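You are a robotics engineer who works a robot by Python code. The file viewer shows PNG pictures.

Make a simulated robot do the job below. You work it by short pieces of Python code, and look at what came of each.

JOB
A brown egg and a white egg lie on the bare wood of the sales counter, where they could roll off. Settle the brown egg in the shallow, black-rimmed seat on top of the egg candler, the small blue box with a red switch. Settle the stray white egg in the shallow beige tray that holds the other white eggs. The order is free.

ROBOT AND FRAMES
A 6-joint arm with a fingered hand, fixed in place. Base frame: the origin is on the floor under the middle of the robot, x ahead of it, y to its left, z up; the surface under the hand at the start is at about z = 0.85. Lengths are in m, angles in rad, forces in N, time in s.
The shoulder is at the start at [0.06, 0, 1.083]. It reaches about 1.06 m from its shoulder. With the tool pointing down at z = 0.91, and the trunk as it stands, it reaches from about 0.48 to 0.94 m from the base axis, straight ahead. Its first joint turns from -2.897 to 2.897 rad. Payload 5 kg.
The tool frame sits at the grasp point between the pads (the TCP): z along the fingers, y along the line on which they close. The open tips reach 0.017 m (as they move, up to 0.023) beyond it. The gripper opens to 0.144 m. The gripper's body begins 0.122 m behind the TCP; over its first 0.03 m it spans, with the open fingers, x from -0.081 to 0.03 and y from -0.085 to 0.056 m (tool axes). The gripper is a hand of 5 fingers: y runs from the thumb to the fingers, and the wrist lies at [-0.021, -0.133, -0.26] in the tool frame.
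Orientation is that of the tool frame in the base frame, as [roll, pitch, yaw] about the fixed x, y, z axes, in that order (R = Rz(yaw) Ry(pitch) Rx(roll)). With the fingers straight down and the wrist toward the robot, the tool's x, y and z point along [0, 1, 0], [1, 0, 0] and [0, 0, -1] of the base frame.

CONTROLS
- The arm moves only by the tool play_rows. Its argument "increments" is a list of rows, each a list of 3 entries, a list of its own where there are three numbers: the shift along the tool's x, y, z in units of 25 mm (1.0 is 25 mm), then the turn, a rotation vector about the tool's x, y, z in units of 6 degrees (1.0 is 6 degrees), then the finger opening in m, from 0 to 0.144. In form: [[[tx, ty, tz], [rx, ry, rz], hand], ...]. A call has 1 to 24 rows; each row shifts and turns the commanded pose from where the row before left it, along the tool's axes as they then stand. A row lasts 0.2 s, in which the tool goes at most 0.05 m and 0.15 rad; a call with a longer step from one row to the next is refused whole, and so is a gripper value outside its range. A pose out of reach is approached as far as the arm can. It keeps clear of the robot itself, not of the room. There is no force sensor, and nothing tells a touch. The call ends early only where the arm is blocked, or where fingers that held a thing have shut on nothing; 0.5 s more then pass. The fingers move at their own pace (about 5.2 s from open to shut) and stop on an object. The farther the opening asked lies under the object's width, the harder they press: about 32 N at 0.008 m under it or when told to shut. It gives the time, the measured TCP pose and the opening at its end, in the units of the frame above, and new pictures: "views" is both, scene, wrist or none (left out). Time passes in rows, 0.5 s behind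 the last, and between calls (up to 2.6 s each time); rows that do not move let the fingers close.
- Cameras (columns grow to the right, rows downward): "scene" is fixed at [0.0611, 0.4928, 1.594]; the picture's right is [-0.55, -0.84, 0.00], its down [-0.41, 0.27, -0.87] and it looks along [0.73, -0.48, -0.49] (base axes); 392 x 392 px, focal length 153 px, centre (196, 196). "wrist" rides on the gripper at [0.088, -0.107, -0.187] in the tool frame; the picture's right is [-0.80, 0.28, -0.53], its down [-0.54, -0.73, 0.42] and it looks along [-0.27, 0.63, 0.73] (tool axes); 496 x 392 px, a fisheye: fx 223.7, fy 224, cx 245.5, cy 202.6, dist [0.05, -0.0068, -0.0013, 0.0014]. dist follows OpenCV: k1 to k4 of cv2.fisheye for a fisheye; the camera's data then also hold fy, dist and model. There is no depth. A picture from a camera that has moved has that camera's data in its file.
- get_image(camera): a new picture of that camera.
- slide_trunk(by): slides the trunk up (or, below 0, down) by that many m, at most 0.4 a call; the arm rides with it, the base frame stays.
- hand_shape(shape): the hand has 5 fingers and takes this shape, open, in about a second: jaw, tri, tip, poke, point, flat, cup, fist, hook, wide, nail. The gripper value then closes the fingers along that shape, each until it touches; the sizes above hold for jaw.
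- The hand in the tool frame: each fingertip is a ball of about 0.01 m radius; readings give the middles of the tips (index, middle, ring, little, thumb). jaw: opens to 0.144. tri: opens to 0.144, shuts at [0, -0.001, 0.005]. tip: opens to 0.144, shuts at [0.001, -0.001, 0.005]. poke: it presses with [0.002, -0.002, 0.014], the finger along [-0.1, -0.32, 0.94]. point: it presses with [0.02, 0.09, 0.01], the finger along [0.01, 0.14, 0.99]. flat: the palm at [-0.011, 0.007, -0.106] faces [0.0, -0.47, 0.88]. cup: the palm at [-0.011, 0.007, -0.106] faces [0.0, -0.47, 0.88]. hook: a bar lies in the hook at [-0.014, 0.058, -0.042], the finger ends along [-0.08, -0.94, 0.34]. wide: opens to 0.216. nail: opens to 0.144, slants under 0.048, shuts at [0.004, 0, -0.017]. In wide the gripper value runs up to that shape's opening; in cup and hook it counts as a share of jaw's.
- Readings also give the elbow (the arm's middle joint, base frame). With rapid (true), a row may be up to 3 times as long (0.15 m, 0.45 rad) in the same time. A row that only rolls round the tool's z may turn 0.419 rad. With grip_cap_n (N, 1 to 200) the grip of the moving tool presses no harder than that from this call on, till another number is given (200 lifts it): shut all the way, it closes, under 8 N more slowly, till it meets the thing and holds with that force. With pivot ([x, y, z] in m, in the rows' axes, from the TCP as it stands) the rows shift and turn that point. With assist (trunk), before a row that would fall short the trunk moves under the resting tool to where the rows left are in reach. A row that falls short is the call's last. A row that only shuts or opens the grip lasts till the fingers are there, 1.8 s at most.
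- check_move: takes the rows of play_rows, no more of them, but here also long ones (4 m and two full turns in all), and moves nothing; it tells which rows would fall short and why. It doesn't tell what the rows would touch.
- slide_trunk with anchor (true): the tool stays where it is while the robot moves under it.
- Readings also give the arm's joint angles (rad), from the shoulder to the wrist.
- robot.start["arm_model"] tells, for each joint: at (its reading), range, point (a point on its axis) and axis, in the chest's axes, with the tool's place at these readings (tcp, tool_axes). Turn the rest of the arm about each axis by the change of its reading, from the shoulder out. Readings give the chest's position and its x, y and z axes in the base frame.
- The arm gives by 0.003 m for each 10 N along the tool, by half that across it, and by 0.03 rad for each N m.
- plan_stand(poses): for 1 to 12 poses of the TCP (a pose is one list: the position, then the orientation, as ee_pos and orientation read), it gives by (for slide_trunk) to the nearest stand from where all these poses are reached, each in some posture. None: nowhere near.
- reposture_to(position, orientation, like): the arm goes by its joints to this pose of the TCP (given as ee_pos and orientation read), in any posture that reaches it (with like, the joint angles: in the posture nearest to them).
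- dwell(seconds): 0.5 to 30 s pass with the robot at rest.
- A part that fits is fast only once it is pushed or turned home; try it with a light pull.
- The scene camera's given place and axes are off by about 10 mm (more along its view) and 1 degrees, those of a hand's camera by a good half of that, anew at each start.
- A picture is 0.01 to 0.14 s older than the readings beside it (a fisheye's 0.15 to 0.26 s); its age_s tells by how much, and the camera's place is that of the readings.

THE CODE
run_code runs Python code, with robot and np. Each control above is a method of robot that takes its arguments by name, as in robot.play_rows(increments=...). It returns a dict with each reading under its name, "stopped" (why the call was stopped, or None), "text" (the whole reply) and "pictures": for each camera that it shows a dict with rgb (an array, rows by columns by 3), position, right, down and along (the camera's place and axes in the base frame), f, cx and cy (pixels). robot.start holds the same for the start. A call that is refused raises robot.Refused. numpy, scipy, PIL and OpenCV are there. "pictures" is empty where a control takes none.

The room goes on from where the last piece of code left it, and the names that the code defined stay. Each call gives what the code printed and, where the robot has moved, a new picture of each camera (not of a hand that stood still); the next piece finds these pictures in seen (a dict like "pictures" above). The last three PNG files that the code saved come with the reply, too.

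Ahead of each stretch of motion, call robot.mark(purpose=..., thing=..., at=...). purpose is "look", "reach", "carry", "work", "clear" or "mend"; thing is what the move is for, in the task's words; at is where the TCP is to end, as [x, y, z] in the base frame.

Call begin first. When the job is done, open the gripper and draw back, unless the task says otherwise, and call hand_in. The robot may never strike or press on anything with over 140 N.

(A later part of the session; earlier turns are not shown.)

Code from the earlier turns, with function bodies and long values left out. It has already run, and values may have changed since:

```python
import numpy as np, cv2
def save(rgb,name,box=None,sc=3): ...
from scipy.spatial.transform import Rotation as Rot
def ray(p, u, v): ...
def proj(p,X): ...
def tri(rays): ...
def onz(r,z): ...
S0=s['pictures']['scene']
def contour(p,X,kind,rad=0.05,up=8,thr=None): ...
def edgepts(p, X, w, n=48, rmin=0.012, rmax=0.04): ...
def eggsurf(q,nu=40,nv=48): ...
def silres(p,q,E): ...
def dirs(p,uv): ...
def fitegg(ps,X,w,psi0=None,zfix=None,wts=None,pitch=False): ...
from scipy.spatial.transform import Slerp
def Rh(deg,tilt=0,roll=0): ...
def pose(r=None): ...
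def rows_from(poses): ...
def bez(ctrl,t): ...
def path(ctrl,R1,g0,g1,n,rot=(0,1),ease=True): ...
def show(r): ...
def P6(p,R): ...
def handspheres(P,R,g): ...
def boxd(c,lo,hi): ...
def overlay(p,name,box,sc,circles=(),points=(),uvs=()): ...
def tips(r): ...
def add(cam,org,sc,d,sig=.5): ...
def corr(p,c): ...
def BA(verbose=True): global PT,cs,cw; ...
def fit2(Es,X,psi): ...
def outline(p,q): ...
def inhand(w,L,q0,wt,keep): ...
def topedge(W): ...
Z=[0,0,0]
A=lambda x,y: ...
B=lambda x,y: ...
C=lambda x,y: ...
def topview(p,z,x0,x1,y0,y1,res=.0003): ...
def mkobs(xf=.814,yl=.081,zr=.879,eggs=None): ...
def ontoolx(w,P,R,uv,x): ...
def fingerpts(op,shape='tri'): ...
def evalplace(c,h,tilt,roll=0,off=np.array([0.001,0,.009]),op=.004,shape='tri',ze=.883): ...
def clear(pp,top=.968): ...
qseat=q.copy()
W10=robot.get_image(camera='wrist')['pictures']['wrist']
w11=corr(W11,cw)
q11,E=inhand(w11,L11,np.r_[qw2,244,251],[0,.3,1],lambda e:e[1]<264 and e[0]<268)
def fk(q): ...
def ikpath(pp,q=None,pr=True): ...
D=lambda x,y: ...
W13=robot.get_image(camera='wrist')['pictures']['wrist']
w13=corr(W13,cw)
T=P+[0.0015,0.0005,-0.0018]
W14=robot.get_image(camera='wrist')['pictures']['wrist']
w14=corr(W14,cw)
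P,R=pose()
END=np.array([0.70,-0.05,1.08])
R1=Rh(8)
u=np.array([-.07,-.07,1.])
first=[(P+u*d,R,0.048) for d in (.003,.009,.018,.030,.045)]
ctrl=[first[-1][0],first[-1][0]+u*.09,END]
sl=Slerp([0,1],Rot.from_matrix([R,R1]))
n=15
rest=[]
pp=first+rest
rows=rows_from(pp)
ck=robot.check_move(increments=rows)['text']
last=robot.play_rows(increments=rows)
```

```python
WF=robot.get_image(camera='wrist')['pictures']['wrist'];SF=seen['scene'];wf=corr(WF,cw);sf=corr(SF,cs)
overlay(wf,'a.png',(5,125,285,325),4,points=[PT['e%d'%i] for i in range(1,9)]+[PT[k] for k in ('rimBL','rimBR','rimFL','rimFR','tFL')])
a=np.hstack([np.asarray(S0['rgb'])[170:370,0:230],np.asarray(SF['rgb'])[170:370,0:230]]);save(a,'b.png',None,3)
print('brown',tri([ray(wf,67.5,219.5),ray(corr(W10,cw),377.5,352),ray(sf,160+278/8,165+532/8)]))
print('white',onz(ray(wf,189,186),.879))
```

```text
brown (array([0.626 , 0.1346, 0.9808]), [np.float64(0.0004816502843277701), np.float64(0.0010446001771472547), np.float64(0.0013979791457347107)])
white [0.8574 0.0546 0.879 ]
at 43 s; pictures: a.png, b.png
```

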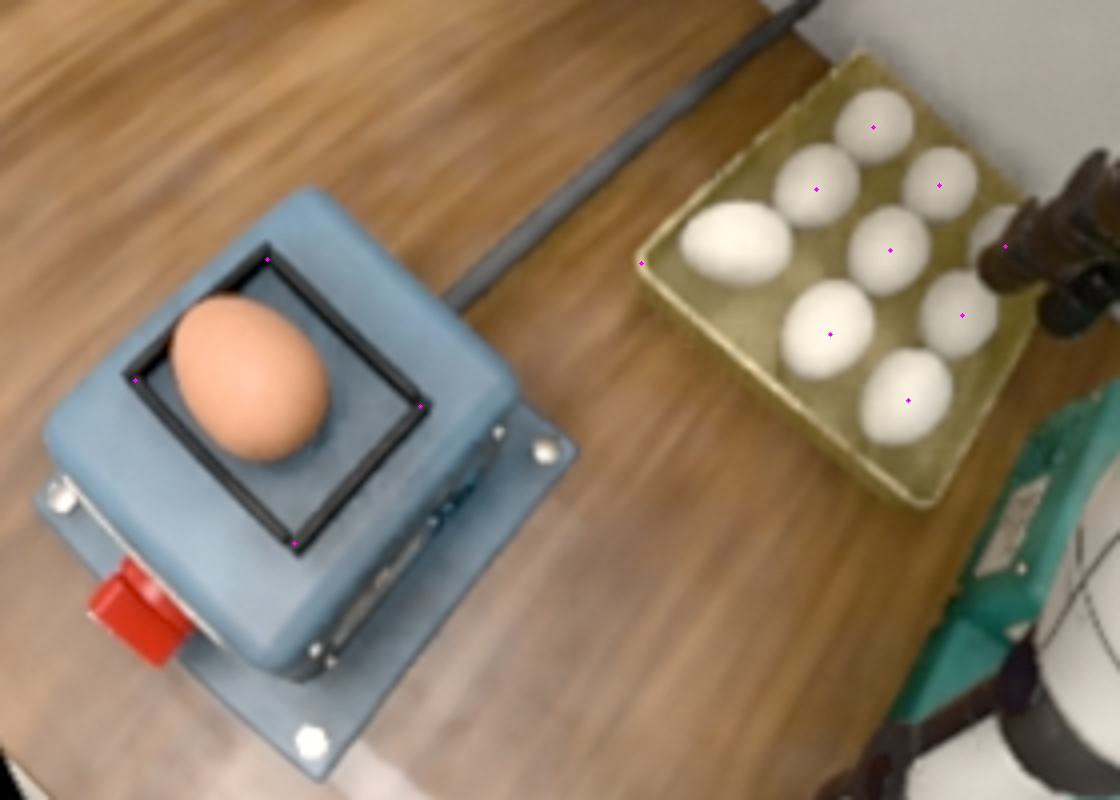

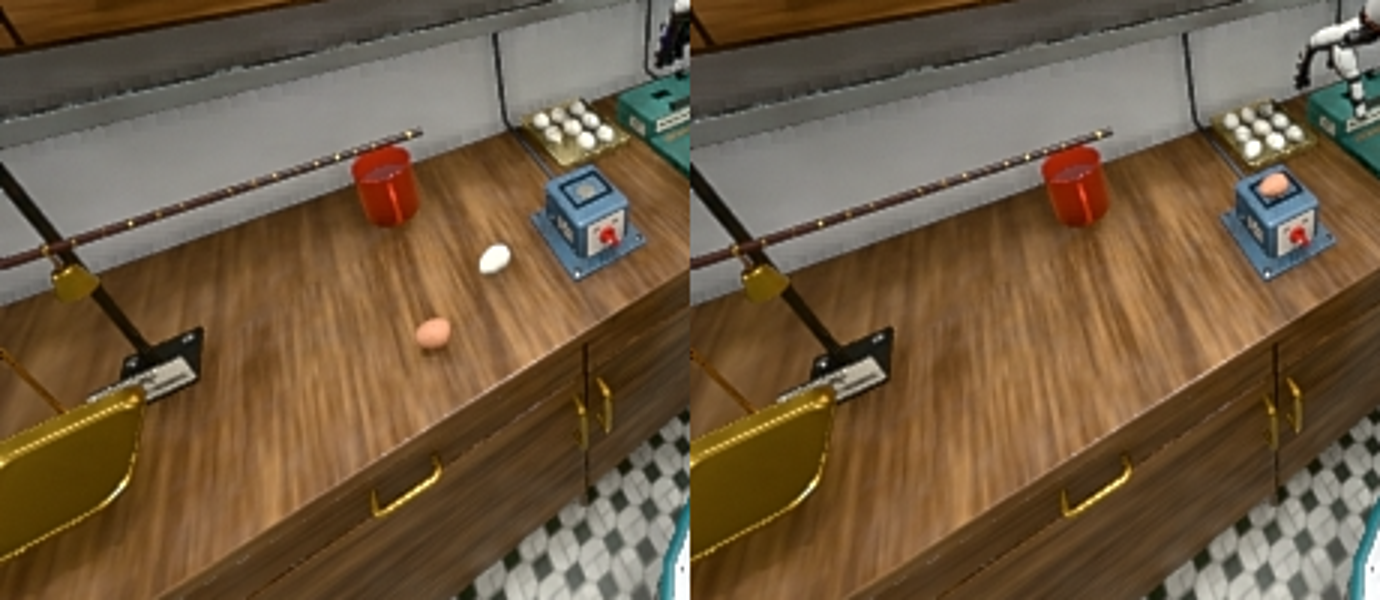

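Request:
hand_in()

```text
Handed in.
```

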